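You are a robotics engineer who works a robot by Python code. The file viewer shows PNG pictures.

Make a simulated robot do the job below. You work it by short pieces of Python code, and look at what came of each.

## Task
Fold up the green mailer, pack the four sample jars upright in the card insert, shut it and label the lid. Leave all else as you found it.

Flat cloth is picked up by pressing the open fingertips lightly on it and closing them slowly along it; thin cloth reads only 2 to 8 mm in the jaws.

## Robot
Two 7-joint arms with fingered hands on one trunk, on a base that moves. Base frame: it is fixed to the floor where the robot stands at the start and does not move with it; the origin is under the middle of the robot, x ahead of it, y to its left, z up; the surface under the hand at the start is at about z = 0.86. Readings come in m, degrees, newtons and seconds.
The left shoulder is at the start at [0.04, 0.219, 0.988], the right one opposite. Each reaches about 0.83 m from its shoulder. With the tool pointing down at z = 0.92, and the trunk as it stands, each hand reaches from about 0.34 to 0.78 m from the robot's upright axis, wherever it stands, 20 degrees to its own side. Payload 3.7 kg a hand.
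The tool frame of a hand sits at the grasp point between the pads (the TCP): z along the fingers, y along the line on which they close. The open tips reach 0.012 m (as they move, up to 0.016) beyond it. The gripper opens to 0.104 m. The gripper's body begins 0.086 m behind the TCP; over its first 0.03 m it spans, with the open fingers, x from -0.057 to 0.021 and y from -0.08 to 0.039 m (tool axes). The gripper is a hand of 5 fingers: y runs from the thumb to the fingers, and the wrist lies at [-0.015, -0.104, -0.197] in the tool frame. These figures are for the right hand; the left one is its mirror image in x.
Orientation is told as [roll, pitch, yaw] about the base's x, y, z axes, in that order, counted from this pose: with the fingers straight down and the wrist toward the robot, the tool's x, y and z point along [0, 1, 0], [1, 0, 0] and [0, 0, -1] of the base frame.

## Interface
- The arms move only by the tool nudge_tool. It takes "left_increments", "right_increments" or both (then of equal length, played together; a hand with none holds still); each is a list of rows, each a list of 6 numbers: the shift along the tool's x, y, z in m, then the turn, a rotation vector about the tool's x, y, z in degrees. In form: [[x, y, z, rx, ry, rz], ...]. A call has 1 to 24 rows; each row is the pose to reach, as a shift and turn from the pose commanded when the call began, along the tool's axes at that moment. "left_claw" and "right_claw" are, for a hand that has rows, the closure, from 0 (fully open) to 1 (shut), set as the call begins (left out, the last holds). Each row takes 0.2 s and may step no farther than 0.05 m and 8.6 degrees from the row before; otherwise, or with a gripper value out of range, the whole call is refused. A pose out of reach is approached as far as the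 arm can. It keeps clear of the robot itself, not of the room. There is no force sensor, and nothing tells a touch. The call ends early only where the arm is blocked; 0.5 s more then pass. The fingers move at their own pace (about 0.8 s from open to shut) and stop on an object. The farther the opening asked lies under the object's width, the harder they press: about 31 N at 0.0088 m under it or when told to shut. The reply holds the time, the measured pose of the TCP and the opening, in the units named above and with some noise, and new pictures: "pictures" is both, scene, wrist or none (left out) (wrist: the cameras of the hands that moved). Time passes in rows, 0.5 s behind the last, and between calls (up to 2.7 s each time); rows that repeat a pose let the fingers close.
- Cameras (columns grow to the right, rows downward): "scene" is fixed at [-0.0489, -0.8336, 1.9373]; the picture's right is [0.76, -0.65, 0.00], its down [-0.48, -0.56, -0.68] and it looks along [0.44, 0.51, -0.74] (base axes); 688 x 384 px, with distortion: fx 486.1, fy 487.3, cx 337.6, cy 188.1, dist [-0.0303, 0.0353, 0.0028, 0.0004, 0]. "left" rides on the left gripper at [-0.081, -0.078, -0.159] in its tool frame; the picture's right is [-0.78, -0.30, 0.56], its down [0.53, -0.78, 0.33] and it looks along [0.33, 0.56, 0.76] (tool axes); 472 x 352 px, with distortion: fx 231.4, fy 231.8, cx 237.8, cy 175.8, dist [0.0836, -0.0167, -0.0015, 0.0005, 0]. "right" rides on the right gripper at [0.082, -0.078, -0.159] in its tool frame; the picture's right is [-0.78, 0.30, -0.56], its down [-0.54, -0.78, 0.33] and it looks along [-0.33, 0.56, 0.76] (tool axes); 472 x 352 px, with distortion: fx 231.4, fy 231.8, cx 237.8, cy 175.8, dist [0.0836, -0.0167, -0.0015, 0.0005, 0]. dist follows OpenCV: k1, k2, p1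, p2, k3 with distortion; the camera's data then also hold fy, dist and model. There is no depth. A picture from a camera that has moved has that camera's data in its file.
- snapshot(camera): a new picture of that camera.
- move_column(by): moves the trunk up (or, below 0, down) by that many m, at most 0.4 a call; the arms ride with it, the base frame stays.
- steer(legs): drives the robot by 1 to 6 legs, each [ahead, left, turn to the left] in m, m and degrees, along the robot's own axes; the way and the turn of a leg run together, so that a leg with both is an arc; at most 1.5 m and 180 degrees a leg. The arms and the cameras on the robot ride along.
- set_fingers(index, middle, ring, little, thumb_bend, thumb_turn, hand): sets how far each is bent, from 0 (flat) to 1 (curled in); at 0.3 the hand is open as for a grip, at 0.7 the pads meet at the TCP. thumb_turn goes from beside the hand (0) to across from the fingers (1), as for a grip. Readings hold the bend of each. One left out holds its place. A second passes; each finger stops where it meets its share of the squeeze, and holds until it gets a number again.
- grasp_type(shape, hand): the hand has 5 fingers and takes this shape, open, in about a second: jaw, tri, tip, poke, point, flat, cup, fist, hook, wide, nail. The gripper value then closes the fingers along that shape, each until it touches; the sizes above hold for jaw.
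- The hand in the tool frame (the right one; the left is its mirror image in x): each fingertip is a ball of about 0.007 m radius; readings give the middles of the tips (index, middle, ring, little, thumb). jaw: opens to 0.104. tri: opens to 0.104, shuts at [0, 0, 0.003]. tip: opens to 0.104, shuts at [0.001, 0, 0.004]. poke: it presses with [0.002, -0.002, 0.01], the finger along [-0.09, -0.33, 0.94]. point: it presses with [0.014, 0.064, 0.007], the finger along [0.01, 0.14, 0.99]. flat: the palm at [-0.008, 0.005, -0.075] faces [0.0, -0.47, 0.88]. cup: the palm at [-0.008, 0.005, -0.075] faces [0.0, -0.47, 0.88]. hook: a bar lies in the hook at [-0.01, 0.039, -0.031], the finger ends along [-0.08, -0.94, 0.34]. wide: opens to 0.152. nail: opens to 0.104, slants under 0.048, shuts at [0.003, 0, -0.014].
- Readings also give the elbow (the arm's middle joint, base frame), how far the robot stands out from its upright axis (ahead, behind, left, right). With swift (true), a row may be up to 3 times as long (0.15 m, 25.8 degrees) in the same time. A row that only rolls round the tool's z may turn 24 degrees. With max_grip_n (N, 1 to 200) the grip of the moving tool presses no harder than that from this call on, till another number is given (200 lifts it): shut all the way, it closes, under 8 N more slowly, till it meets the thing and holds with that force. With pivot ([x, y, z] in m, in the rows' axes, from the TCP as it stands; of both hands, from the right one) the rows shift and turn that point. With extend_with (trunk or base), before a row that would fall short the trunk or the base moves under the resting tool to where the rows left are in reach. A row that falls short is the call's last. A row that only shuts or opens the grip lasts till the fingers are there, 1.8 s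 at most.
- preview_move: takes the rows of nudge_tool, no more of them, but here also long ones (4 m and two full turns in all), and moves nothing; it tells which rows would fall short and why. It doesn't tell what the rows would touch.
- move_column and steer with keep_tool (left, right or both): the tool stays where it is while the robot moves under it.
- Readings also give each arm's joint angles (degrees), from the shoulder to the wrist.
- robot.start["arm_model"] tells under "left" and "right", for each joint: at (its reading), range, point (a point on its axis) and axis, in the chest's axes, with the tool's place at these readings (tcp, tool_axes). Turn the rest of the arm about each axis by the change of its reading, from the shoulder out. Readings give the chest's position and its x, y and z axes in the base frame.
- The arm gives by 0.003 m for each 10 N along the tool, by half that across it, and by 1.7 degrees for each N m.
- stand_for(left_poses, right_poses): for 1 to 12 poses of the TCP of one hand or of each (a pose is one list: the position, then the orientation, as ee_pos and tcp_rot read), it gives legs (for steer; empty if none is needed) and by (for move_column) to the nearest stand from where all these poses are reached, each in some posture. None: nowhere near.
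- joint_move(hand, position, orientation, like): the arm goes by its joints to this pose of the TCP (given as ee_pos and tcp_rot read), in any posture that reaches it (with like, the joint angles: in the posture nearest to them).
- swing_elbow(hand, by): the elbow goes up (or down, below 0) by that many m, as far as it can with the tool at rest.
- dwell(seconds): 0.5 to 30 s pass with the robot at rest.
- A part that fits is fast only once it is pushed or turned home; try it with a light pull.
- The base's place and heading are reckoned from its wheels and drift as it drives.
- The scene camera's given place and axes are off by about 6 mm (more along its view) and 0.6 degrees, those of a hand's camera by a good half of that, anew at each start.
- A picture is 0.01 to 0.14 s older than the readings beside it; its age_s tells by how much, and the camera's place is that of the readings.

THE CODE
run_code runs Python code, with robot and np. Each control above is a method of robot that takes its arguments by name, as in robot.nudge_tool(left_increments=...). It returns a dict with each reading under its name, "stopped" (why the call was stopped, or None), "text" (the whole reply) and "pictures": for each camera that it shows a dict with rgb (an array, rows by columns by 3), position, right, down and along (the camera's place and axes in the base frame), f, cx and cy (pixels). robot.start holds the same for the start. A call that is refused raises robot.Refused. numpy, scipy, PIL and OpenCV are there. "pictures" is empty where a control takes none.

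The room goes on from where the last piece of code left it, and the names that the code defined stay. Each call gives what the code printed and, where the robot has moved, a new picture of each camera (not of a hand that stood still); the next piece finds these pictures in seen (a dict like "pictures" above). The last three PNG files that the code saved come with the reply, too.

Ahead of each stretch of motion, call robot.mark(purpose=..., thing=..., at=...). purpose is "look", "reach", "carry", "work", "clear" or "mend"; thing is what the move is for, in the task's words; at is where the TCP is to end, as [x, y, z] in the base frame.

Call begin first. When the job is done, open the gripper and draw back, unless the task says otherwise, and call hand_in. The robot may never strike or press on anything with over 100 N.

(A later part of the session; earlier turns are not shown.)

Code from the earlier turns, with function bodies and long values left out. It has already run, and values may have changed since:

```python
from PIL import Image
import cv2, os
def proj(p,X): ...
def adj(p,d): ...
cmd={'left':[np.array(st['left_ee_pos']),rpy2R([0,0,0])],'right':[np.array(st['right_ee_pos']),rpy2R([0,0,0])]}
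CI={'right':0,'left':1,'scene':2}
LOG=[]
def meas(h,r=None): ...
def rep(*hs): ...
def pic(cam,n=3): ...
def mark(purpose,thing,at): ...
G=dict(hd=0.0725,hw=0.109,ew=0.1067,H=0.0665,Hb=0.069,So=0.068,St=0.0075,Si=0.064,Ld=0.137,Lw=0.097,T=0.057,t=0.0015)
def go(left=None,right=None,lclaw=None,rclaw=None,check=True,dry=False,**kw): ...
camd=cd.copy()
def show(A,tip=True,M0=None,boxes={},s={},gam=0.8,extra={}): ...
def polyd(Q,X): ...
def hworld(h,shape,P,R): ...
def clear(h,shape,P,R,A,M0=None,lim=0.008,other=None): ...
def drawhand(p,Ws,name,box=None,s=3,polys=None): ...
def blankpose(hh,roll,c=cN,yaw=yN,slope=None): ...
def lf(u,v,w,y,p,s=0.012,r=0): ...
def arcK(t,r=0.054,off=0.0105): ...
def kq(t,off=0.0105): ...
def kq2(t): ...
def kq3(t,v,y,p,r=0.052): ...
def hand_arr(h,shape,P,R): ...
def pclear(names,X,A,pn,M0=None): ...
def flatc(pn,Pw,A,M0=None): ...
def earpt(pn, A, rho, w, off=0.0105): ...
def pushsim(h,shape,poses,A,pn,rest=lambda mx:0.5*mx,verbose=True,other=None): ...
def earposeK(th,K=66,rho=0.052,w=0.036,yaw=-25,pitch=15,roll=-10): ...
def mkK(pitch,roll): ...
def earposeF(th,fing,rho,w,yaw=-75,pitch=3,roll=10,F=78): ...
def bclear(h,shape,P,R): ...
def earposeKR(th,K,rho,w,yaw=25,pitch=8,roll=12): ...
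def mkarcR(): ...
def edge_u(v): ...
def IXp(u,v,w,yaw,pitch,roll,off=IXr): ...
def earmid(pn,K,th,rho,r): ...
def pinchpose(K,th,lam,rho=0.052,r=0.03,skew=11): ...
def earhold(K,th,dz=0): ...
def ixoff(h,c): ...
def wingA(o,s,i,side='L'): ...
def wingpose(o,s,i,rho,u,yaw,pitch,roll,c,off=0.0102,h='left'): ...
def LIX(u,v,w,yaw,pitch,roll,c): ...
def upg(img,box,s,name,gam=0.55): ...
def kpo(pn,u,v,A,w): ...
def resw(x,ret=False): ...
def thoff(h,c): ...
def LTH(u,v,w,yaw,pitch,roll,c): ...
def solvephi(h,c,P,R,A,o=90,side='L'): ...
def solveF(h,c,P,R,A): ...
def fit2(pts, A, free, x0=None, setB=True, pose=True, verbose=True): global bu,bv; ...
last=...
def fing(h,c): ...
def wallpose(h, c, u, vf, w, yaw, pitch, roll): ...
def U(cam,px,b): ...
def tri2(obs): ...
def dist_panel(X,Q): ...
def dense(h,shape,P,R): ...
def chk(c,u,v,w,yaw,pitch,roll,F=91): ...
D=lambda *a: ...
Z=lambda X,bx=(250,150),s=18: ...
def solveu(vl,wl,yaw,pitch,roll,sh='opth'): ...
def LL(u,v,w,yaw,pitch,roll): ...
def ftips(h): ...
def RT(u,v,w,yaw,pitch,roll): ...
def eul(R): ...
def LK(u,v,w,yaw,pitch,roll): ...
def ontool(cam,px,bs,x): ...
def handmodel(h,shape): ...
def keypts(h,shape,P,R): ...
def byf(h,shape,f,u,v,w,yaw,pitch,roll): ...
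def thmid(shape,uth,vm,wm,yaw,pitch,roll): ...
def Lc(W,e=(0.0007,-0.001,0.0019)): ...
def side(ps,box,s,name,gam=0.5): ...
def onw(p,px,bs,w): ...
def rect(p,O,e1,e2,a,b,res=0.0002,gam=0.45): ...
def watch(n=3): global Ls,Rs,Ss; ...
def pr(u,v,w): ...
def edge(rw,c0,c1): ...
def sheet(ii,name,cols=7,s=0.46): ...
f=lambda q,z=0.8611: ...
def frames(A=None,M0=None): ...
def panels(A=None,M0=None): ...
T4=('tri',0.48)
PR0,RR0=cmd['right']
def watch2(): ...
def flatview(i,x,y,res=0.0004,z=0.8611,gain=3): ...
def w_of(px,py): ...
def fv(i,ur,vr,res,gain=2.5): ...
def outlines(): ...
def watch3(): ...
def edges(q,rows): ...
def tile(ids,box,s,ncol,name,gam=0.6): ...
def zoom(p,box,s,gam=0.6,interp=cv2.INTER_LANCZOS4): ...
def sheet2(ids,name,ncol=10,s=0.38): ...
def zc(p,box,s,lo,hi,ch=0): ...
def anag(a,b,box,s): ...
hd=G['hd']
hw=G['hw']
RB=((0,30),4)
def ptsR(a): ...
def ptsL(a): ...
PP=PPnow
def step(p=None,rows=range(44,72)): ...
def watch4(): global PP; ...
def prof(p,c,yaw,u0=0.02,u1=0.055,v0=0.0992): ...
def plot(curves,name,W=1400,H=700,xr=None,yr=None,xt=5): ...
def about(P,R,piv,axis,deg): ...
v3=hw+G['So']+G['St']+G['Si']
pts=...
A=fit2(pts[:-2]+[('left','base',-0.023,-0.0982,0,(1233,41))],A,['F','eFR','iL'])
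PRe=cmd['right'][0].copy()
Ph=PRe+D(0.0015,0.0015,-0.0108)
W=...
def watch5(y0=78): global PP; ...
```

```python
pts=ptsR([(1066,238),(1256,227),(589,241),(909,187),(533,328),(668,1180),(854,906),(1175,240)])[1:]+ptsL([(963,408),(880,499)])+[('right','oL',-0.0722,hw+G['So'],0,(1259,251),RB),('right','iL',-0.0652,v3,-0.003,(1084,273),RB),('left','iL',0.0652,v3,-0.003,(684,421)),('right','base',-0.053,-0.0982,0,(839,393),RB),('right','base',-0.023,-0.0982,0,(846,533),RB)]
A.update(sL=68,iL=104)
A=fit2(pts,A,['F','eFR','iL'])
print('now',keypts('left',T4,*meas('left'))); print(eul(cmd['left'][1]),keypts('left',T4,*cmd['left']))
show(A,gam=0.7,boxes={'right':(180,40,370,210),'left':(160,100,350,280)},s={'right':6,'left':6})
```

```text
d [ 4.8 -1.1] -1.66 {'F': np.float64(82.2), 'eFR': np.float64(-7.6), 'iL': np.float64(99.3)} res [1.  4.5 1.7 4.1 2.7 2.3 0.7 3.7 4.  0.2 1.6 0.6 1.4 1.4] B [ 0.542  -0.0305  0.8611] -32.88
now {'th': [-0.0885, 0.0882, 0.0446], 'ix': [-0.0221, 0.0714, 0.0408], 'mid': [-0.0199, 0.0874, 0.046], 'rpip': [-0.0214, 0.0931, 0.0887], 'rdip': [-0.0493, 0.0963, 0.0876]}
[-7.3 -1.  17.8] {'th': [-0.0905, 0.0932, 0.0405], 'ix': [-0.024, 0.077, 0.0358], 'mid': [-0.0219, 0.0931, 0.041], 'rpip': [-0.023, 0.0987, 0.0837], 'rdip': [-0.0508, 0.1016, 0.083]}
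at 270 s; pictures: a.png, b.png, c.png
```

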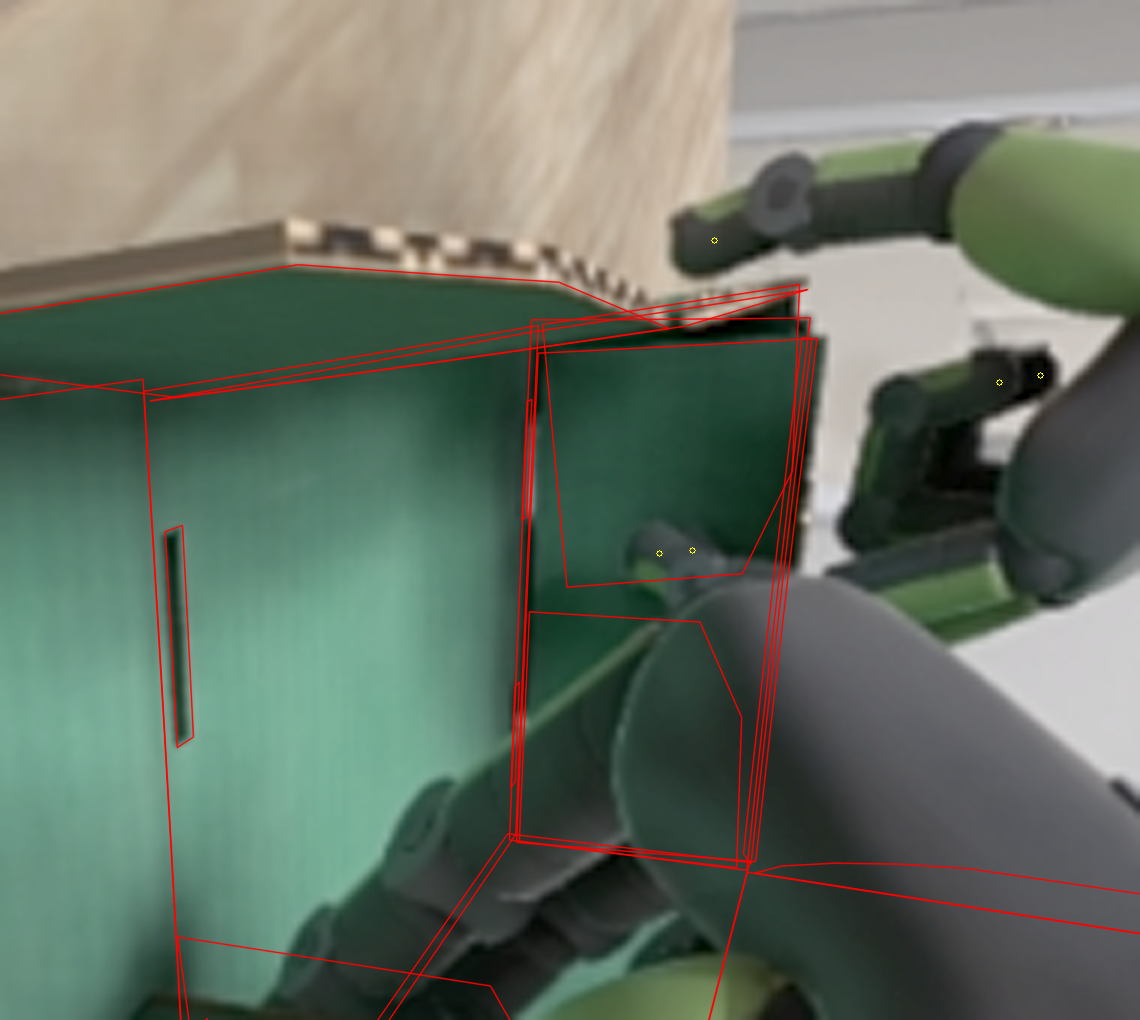

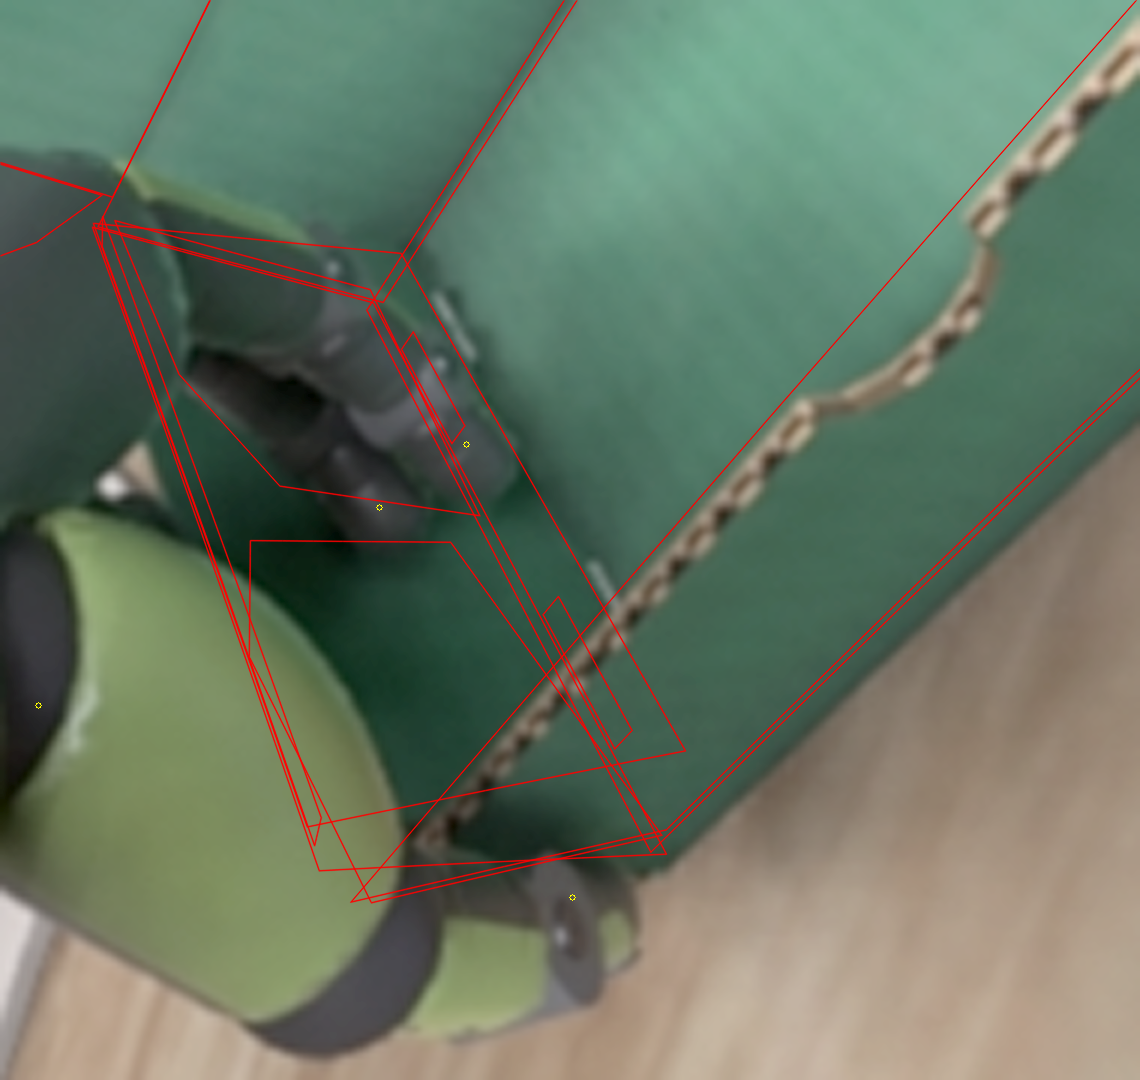

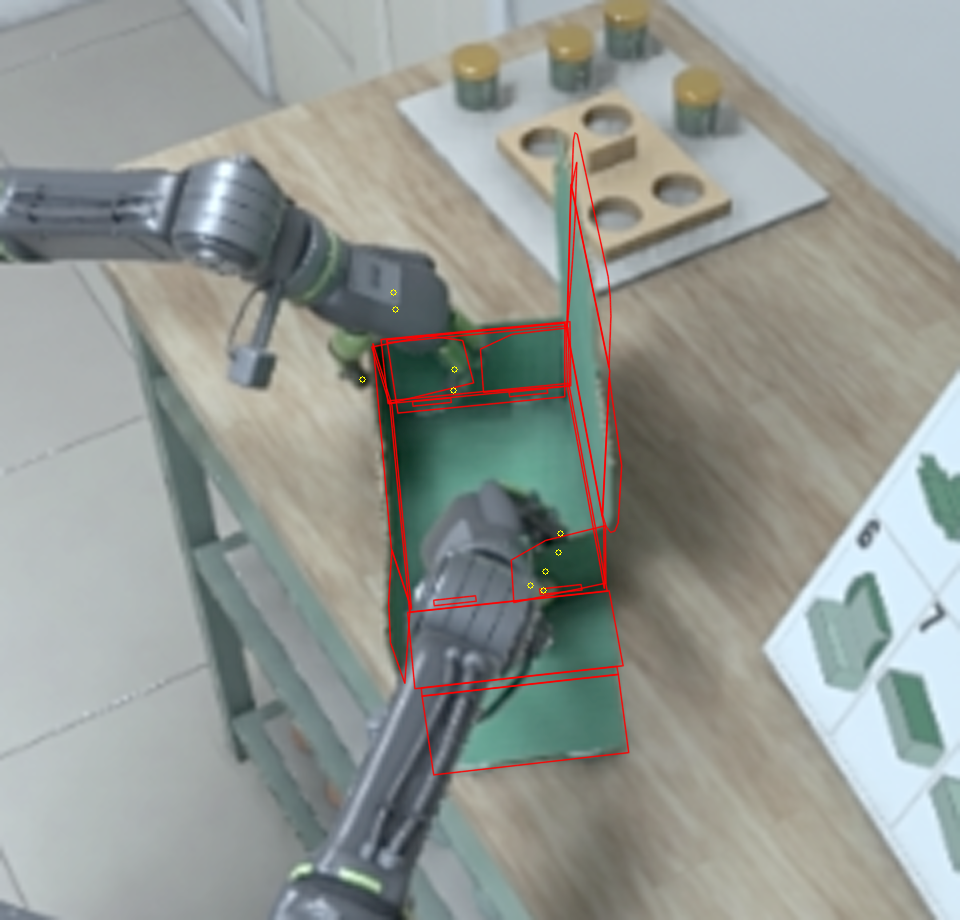

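```python
ids=[i for i,p in enumerate(LOG) if p['cam']=='right' and p['clock']>260.5]
print([(i,LOG[i]['clock']) for i in ids])
def edge_x(p,rows,x0,x1,ch=0,sign=1):
    o=[]
    for r_ in rows:
        y=p['rgb'][r_,x0:x1,ch].astype(float); y=(y/255)**1.0
        d=np.diff(y)*sign; i=int(np.argmax(d)); a,b=max(i-1,0),min(i+2,len(d)); w_=np.clip(d[a:b],0,None)
        o.append(x0+0.5+(np.arange(a,b)*w_).sum()/w_.sum())
    return np.array(o)
for i in ids:
    p=LOG[i]; q=adj(p,camd[CI['right']])
    print(i,p['clock'],'top',np.round(edge_x(p,range(128,136),305,318),1),'foot',np.round(edge_x(p,range(127,135),258,272,ch=1,sign=-1),1).mean().round(2),'pred',np.round(proj(q,np.array([0.62,0.03,0.929])),1))
sel=[i for i in ids if LOG[i]['clock']>263.5][:6]
Image.fromarray(np.vstack([zoom(LOG[i],(250,122,330,140),16,0.6) for i in sel])).save('a.png')
```

```text
[(323, 260.7), (326, 260.7), (329, 262.4), (332, 262.4), (333, 262.4), (336, 263.9), (339, 265.2), (341, 266.4), (344, 267.4), (346, 268.1), (349, 270.1)]
323 260.7 top [314.  311.5 310.6 309.7 309.6 309.7 314.4 309.4] foot 261.88 pred [305.  166.3]
326 260.7 top [314.  311.5 311.1 309.7 309.7 309.7 314.4 309.3] foot 261.95 pred [305.  166.3]
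329 262.4 top [316.  315.3 311.4 311.3 311.2 311.1 311.1 311. ] foot 260.88 pred [305.1 165.2]
332 262.4 top [316.  315.3 311.3 311.3 311.2 311.1 311.1 311. ] foot 260.98 pred [305.1 165.2]
333 262.4 top [316.  315.3 311.3 311.3 311.2 311.1 311.1 311. ] foot 260.76 pred [305.1 165.2]
336 263.9 top [313.2 312.4 311.5 311.7 311.6 311.5 311.4 311.3] foot 264.31 pred [307.3 166. ]
339 265.2 top [312.3 311.7 311.6 311.5 311.5 311.4 311.3 311.3] foot 265.01 pred [307.6 166.5]
341 266.4 top [315.  315.4 315.5 315.5 311.4 311.4 311.3 311.2] foot 266.45 pred [307.7 165.7]
344 267.4 top [315.5 312.2 315.6 315.6 315.5 315.4 311.7 311.7] foot 265.98 pred [306.3 164. ]
346 268.1 top [312.  316.5 316.1 311.5 307.5 316.1 316.  312.4] foot 260.52 pred [306.1 163.7]
349 270.1 top [313.6 313.5 313.5 313.4 313.2 313.1 313.1 312.7] foot 266.53 pred [306.6 164.7]
at 270 s; pictures: a.png
```

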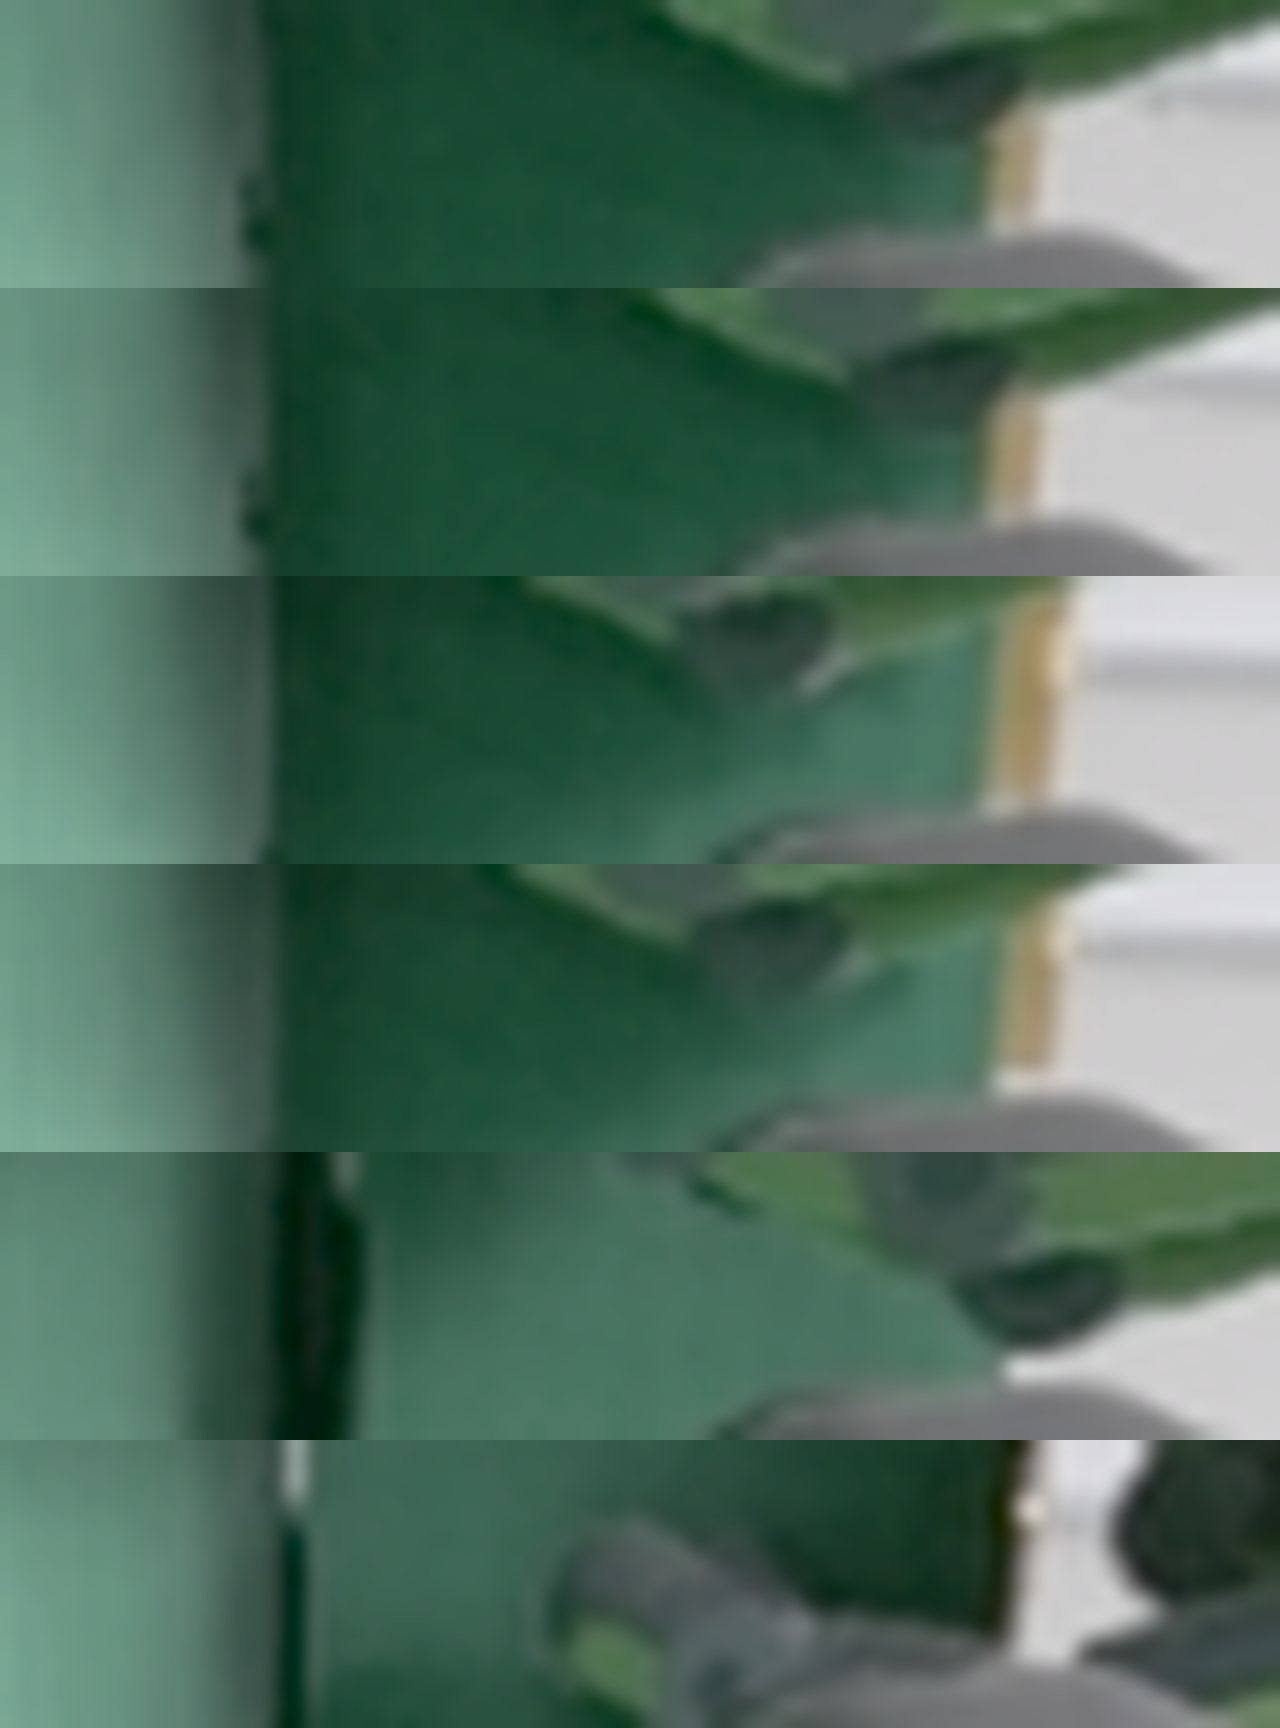

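```python
W=[thmid(T4,-0.0905,0.072,0.041,-7.5,-1,17.8)+(1,),thmid(T4,-0.089,0.058,0.041,-8,-1,17.8)+(1,),thmid(T4,-0.0828,0.058,0.041,-9,-1,17.8)+(1,),thmid(T4,-0.0828,0.075,0.040,-9,-1,17.8)+(1,),thmid(T4,-0.0828,0.089,0.039,-9,-1,17.8)+(1,),thmid(T4,-0.0828,0.0958,0.0385,-9,-1,17.8)+(1,)]
mark('mend','left inner wall of the mailer',W[-1][0])
go(left=W)
print(keypts('left',T4,*meas('left')),last['left_fingertips']); rep('right')
watch5(82)
```

```text
left tcp [0.5481 0.0658 0.9045] box [-0.0471  0.0842  0.0434] err mm [ 1.6 -7.4  3.2] deg [-0.2 -0.5 -0.7] gap 0.0554 bend [0.5, 0.47, 0.95, 0.96, 0.5, 1.0] q [ 70  22 -62  83  41 -77  14]
{'th': [-0.0811, 0.0909, 0.0408], 'ix': [-0.0152, 0.072, 0.0368], 'mid': [-0.0124, 0.088, 0.042], 'rpip': [-0.0137, 0.0937, 0.0847], 'rdip': [-0.0414, 0.0978, 0.0837]} [[-0.0092, 0.0344, 0.0038], [0.0075, 0.0365, 0.0043], [0.0258, -0.0057, -0.0562], [0.0372, -0.0078, -0.0617], [0.0, -0.0351, 0.0034]]
right tcp [ 0.4948 -0.1386  0.8881] box [ 0.0191 -0.1164  0.027 ] err mm [ 0.5 -0.   7.8] deg [ 0.3 -0.5  0.1] gap 0.0 bend [0.71, 0.71, 0.72, 0.73, 0.68, 1.0] q [ 66  44 -67  89  90 -43 -79]
86:24.8 87:17.4 88:14.9 93:17.2 94:17.4 95:17.3 96:17.3 97:17.3 98:17.4 99:17.5 100:19.6 101:20.0 102:20.0 103:22.6 104:22.8 105:22.8
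at 272 s; pictures: scene, left, a.png, b.png, c.png
```

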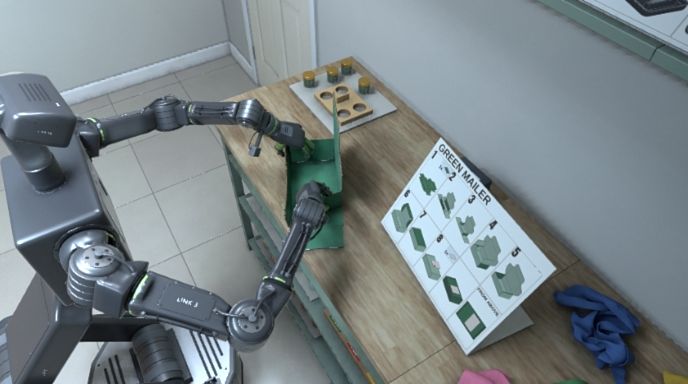

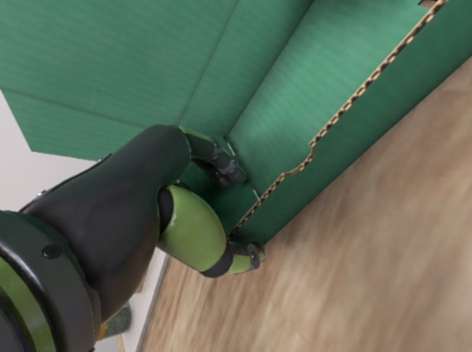

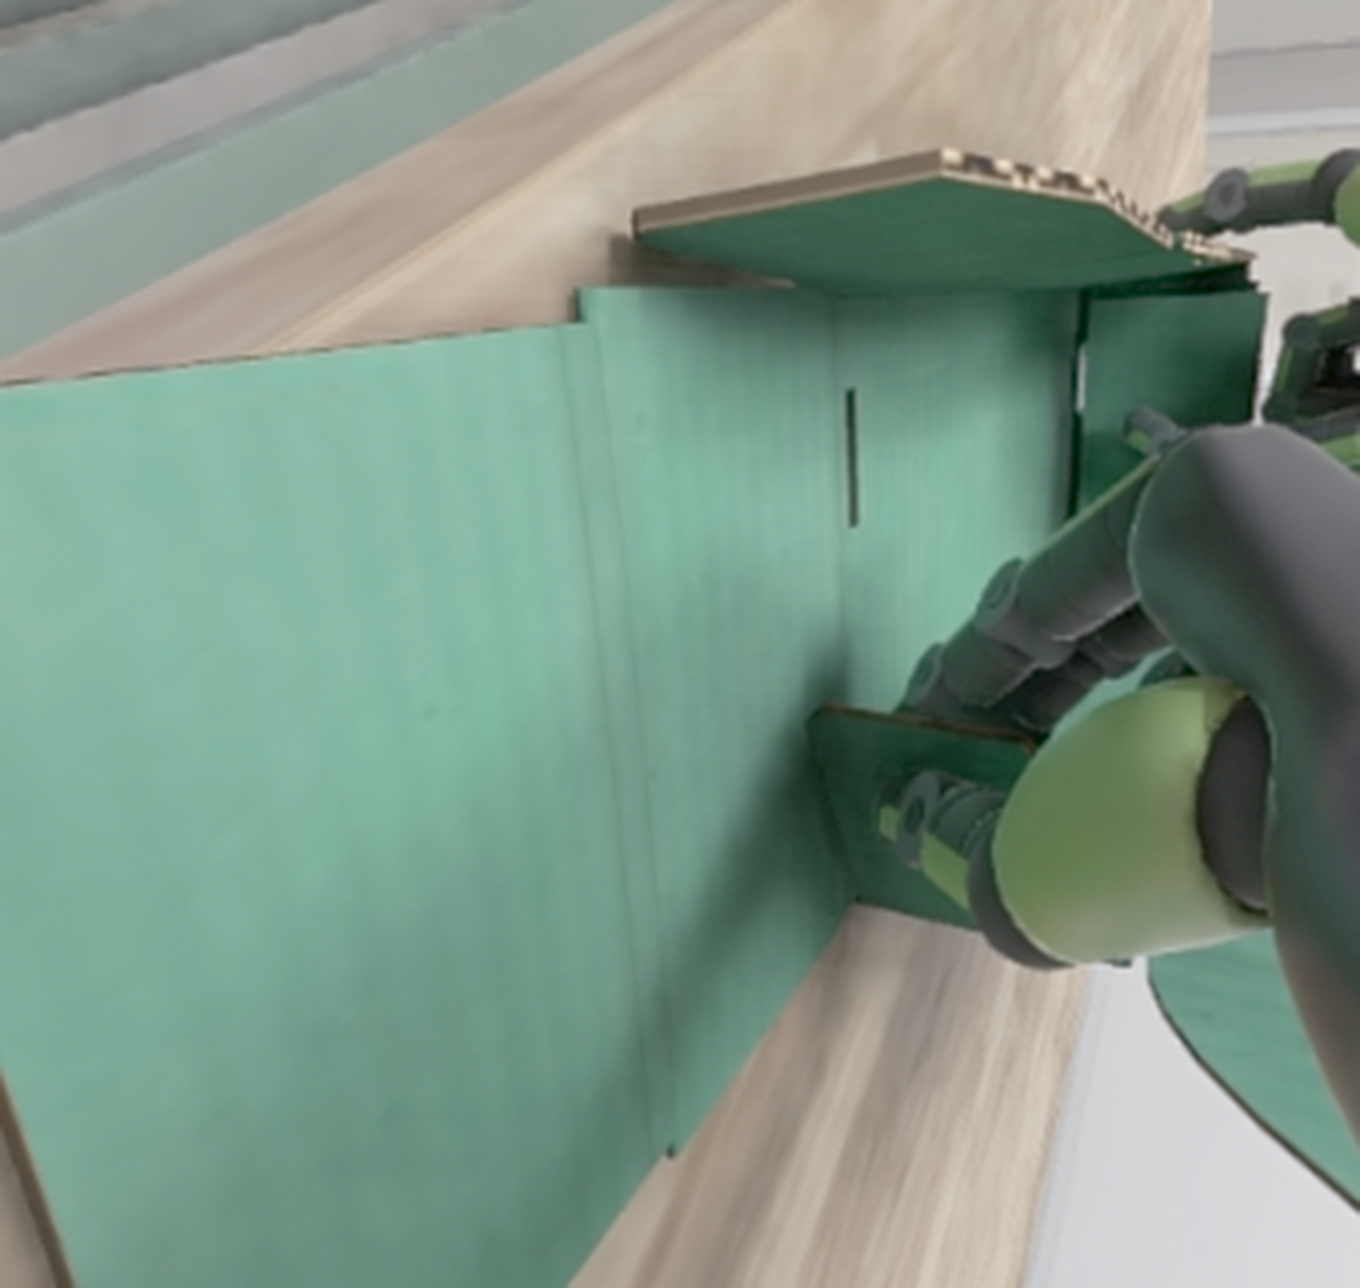

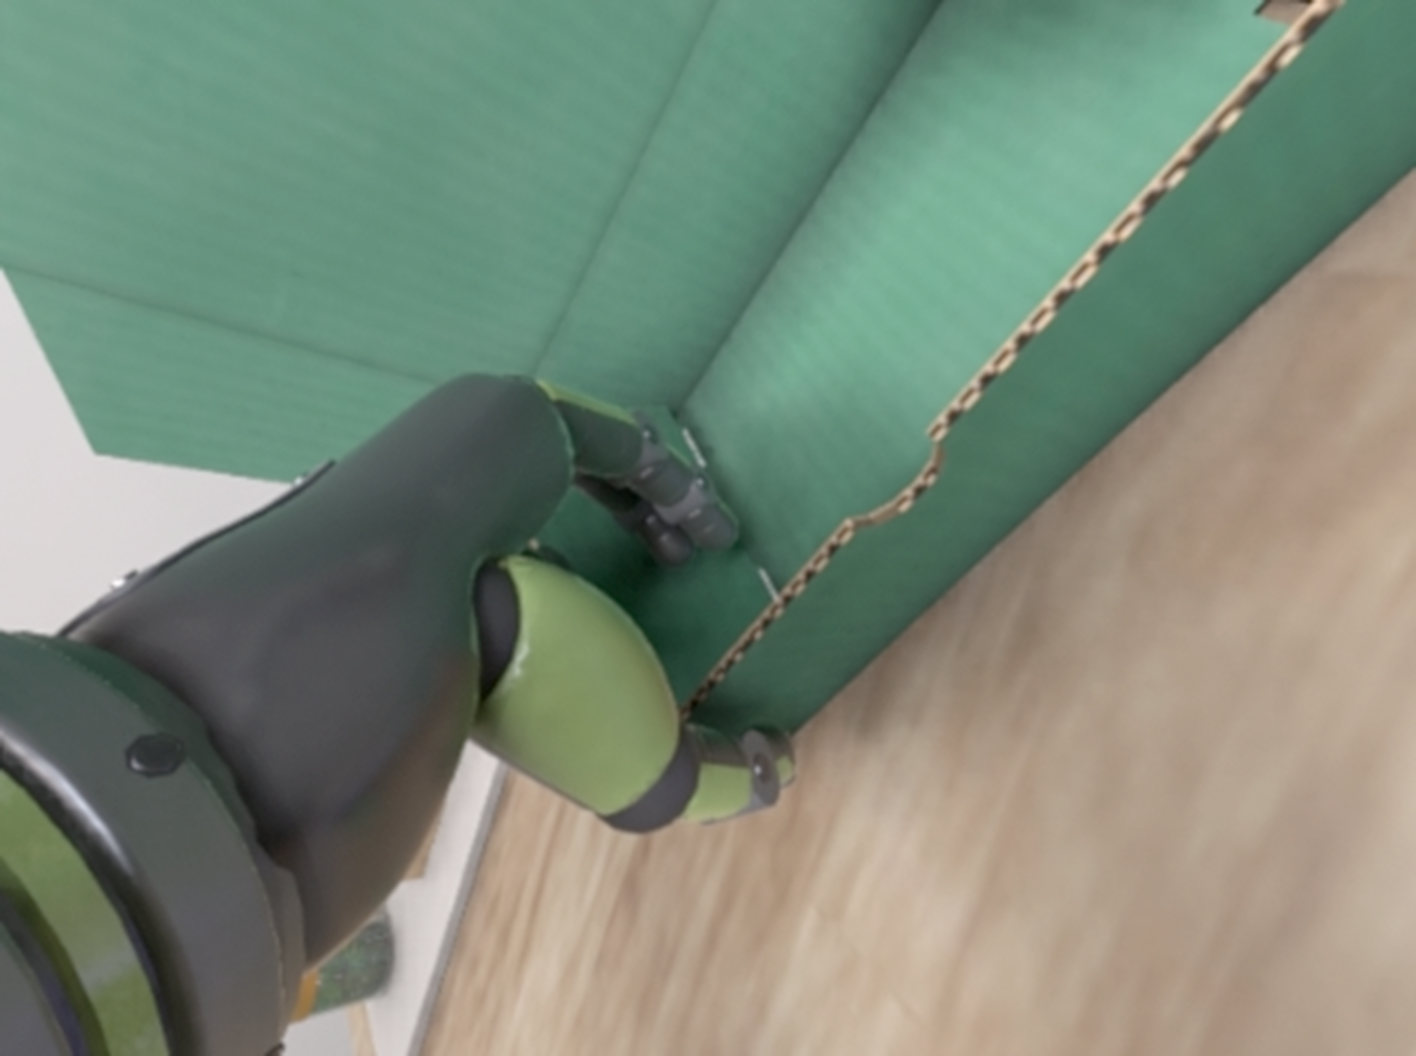

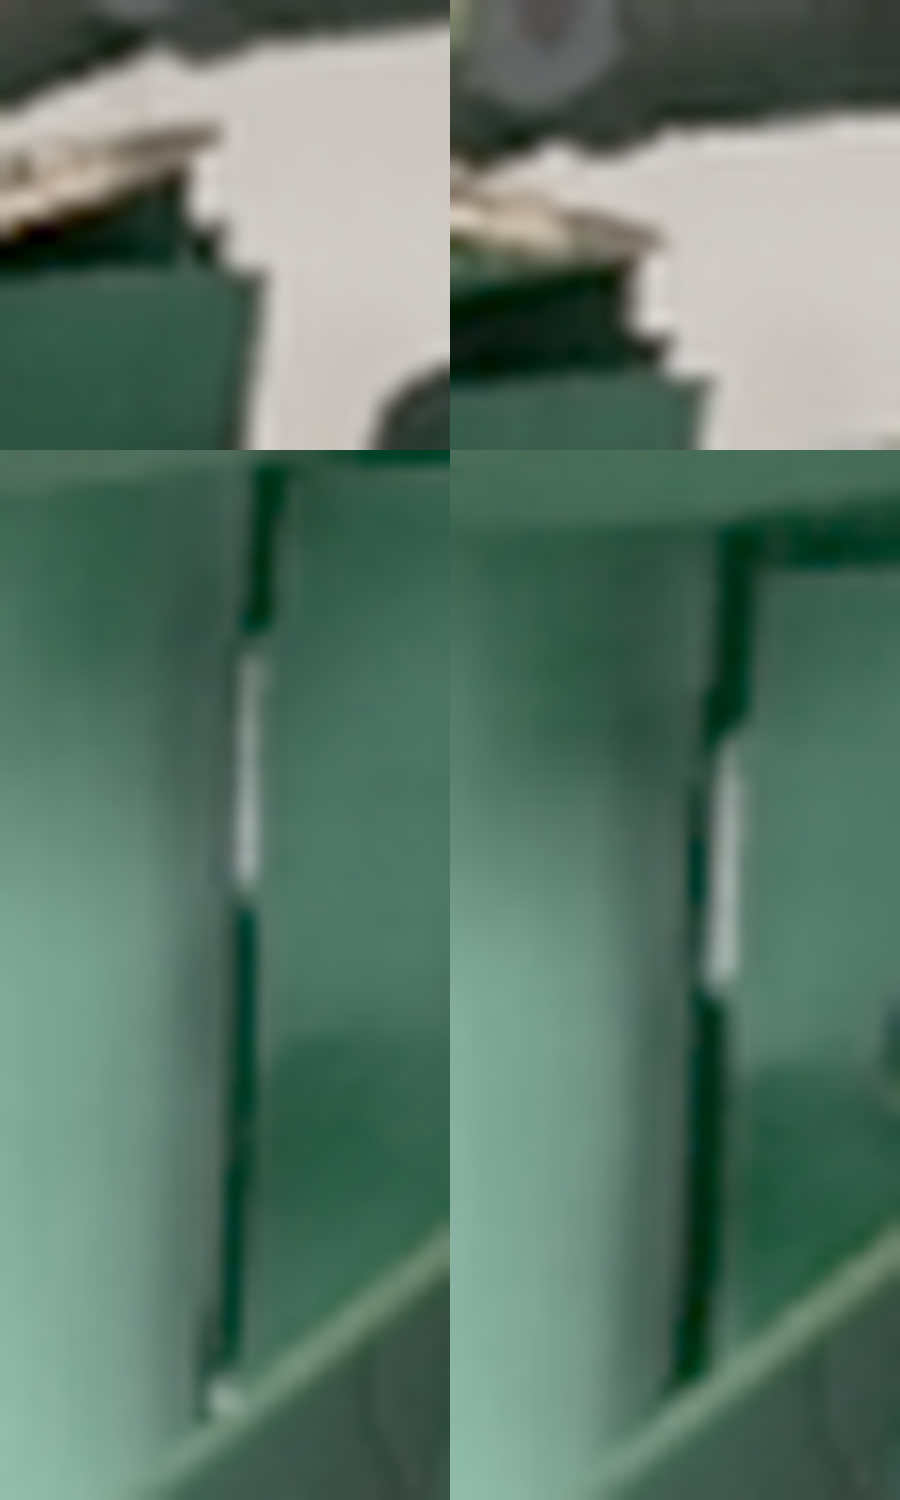

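```python
pts=ptsR([(1066,238),(1254,252),(633,211),(939,150),(577,289),(670,1156),(858,904),(1180,230)])[1:-1]+ptsL([(926,431),(843,521)])+[('right','oL',-0.0722,hw+G['So'],0,(1252,280),RB),('right','iL',-0.0652,v3,-0.003,(1089,301),RB),('left','iL',0.0652,v3,-0.003,(668,406)),('right','base',-0.053,-0.0982,0,(856,388),RB),('right','base',-0.023,-0.0982,0,(858,526),RB),('left','base',-0.023,-0.0982,0,(1256,12))]
A.update(sL=70)
A=fit2(pts,A,['F','eFR','iL'])
print('now',keypts('left',T4,*meas('left'))); print(eul(cmd['left'][1]),keypts('left',T4,*cmd['left']),eul(cmd['right'][1]))
show(A,gam=0.7,boxes={'right':(180,40,370,210),'left':(160,100,350,280)},s={'right':6,'left':6})
pr,pl=PP['right'],PP['left']
```

```text
d [7.2 1.3] -3.04 {'F': np.float64(81.3), 'eFR': np.float64(-7.1), 'iL': np.float64(90.1)} res [0.6 3.9 1.9 4.4 2.8 1.9 3.  4.8 1.6 1.5 1.6 1.5 1.7 3. ] B [ 0.5492 -0.0291  0.8611] -35.93
now {'th': [-0.0908, 0.0811, 0.0408], 'ix': [-0.0241, 0.0658, 0.0368], 'mid': [-0.0221, 0.0819, 0.042], 'rpip': [-0.0237, 0.0876, 0.0847], 'rdip': [-0.0516, 0.0902, 0.0837]}
[-6.  -1.  17.8] {'th': [-0.0929, 0.088, 0.038], 'ix': [-0.026, 0.0735, 0.0333], 'mid': [-0.0242, 0.0896, 0.0385], 'rpip': [-0.0255, 0.0952, 0.0812], 'rdip': [-0.0534, 0.0974, 0.0805]} [124.1  -0.  -42. ]
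at 272 s; pictures: a.png, b.png, c.png
```

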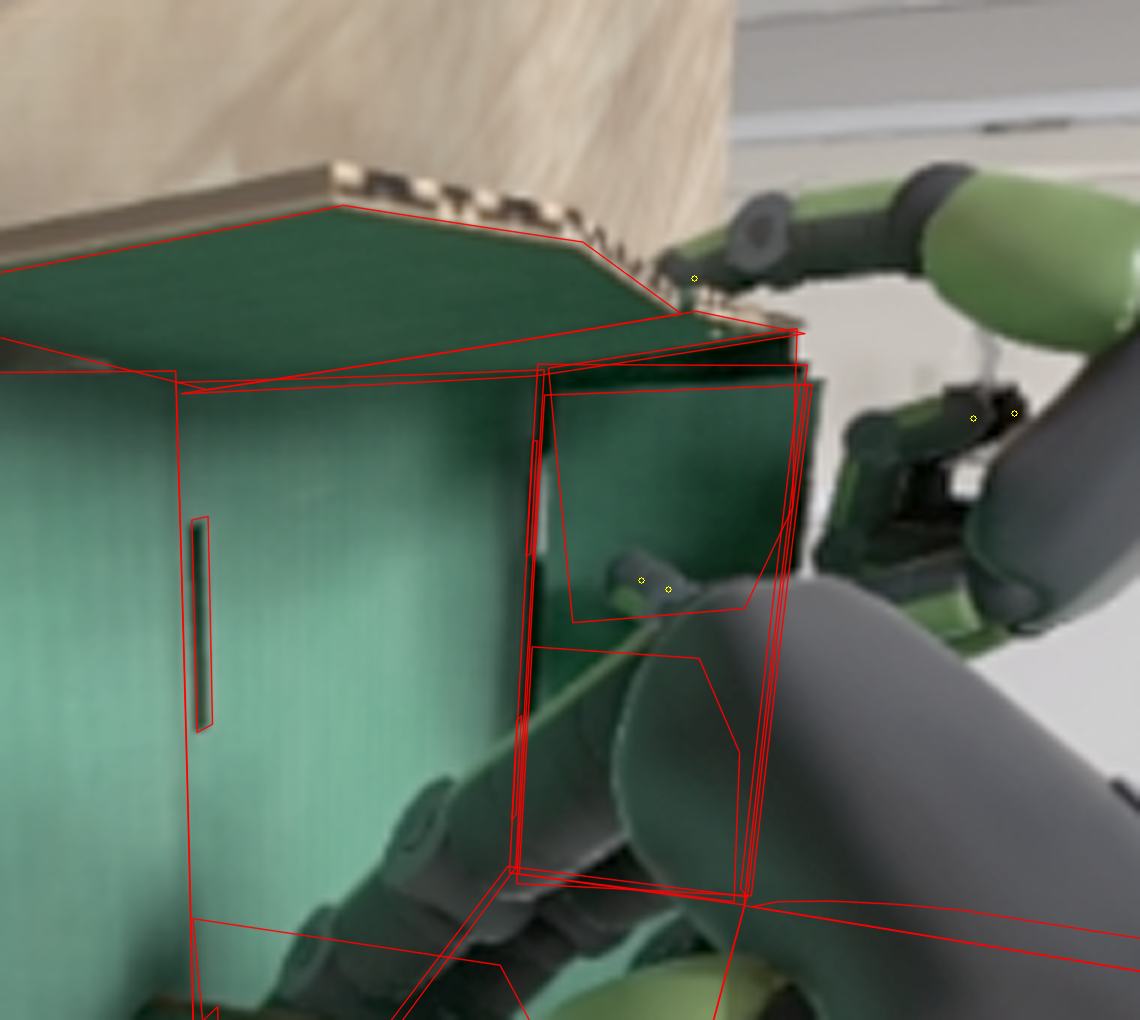

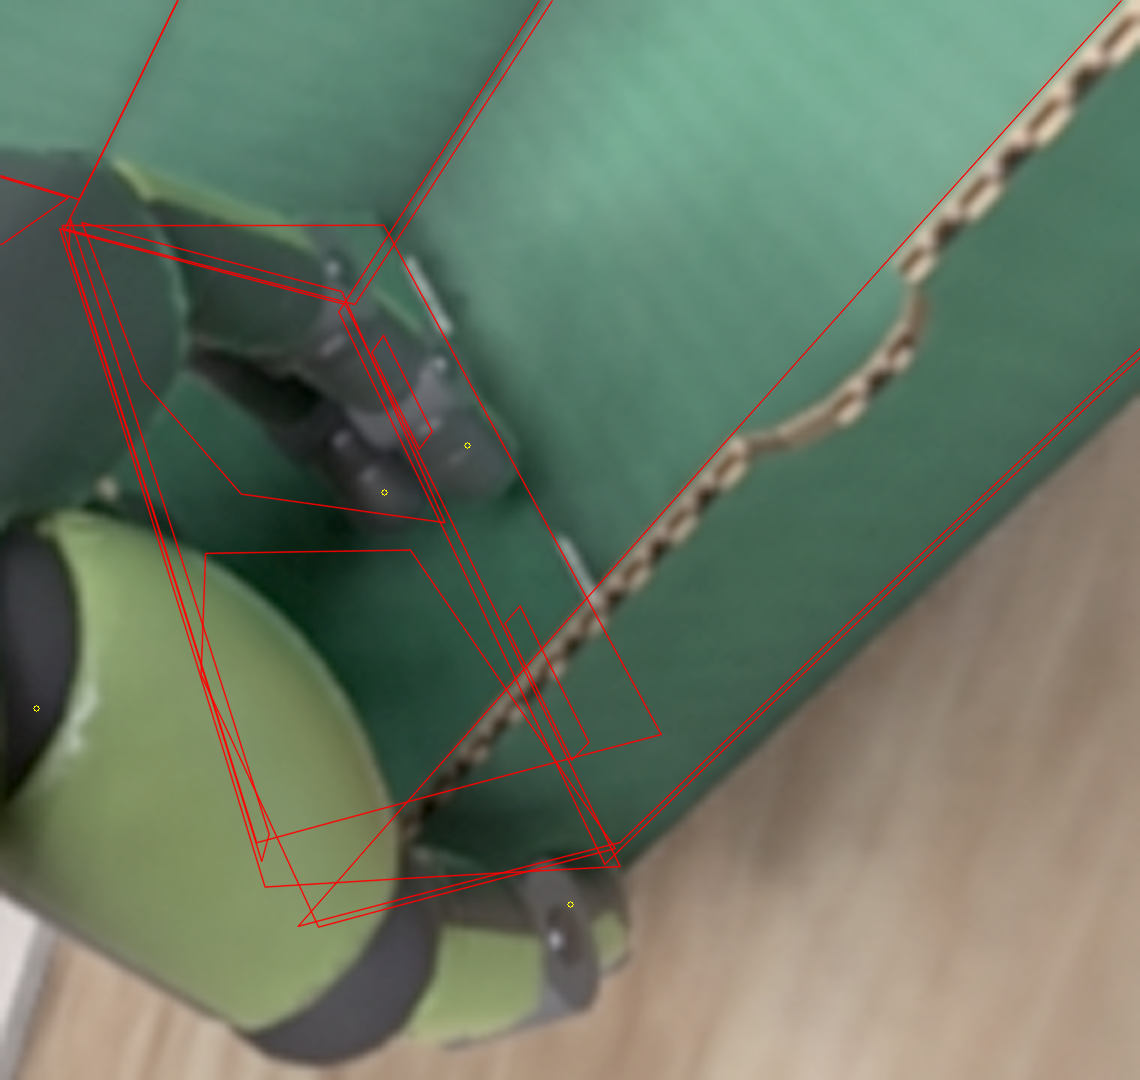

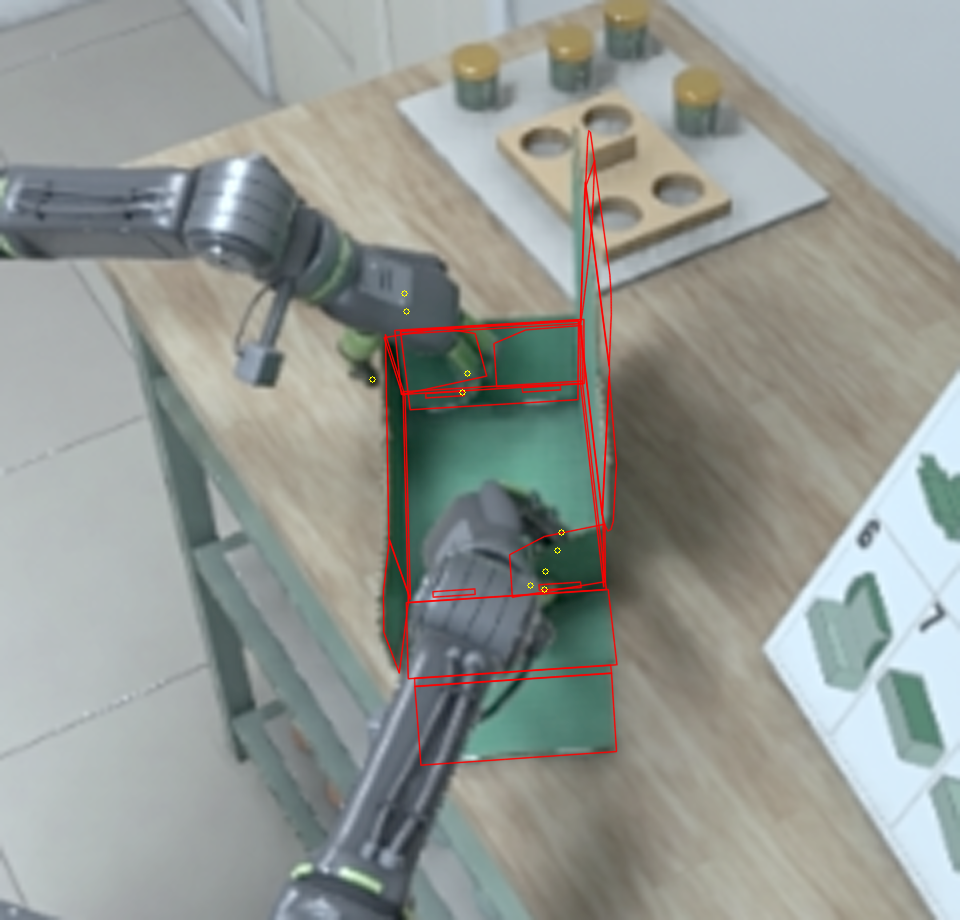

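```python
Ph=cmd['right'][0]+np.array([0,0,-0.005])
W=[thmid(T4,-0.0935,0.076,0.048,-9,2,16.5)+(1,),thmid(T4,-0.093,0.066,0.071,-15,11,13)+(2,),thmid(T4,-0.0875,0.066,0.072,-15,12,13)+(1,),thmid(T4,-0.0822,0.066,0.072,-15,12,13)+(1,)]
for w_ in W: print(keypts('left',T4,*w_[:2]))
mark('mend','front wall of the mailer',W[-1][0])
go(left=W,right=[(Ph,RR0,1),(Ph,RR0,4)])
print(keypts('left',T4,*meas('left')),last['left_fingertips'])
watch5(88)
```

```text
{'th': [-0.0935, 0.078, 0.0441], 'ix': [-0.0273, 0.0599, 0.0432], 'mid': [-0.0249, 0.076, 0.048], 'rpip': [-0.0279, 0.0829, 0.0904], 'rdip': [-0.0556, 0.0866, 0.0882]}
{'th': [-0.093, 0.0748, 0.057], 'ix': [-0.0299, 0.0498, 0.0672], 'mid': [-0.0263, 0.066, 0.071], 'rpip': [-0.0342, 0.0774, 0.1118], 'rdip': [-0.0607, 0.0837, 0.1053]}
{'th': [-0.0875, 0.0747, 0.0569], 'ix': [-0.0246, 0.0498, 0.0683], 'mid': [-0.0211, 0.066, 0.072], 'rpip': [-0.0297, 0.0776, 0.1126], 'rdip': [-0.0561, 0.0839, 0.1056]}
{'th': [-0.0822, 0.0747, 0.0569], 'ix': [-0.0193, 0.0498, 0.0683], 'mid': [-0.0158, 0.066, 0.072], 'rpip': [-0.0244, 0.0776, 0.1126], 'rdip': [-0.0508, 0.0839, 0.1056]}
left tcp [0.5474 0.0515 0.93  ] box [-0.0488  0.0642  0.0689] err mm [ 1.6 -1.2  2. ] deg [ 0.2  0.  -0. ] gap 0.0542 bend [0.5, 0.49, 0.95, 0.96, 0.48, 1.0] q [ 65  27 -56  90  46 -64   9]
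right tcp [ 0.4955 -0.1372  0.8877] box [ 0.0199 -0.119   0.0266] err mm [ 0.3  1.5 12.4] deg [ 0.6 -0.7 -0.1] gap 0.0 bend [0.7, 0.71, 0.72, 0.73, 0.69, 1.0] q [ 65  44 -67  89  90 -43 -79]
{'th': [-0.0807, 0.0735, 0.0589], 'ix': [-0.0177, 0.0486, 0.0702], 'mid': [-0.0142, 0.0647, 0.074], 'rpip': [-0.0227, 0.0762, 0.1147], 'rdip': [-0.0491, 0.0825, 0.1077]} [[-0.0092, 0.0344, 0.0038], [0.0089, 0.0337, 0.0038], [0.0258, -0.0057, -0.0562], [0.0372, -0.0078, -0.0617], [0.0, -0.0351, 0.0034]]
91:30.8 92:29.1 93:23.1 94:21.3 95:19.7 96:18.2 97:16.8 101:25.1 102:25.3 103:26.1 104:28.4 105:28.4 106:28.4 107:28.2 108:28.2 109:28.3 110:28.3 111:28.3
at 274 s; pictures: scene, left, a.png, b.png, c.png
```

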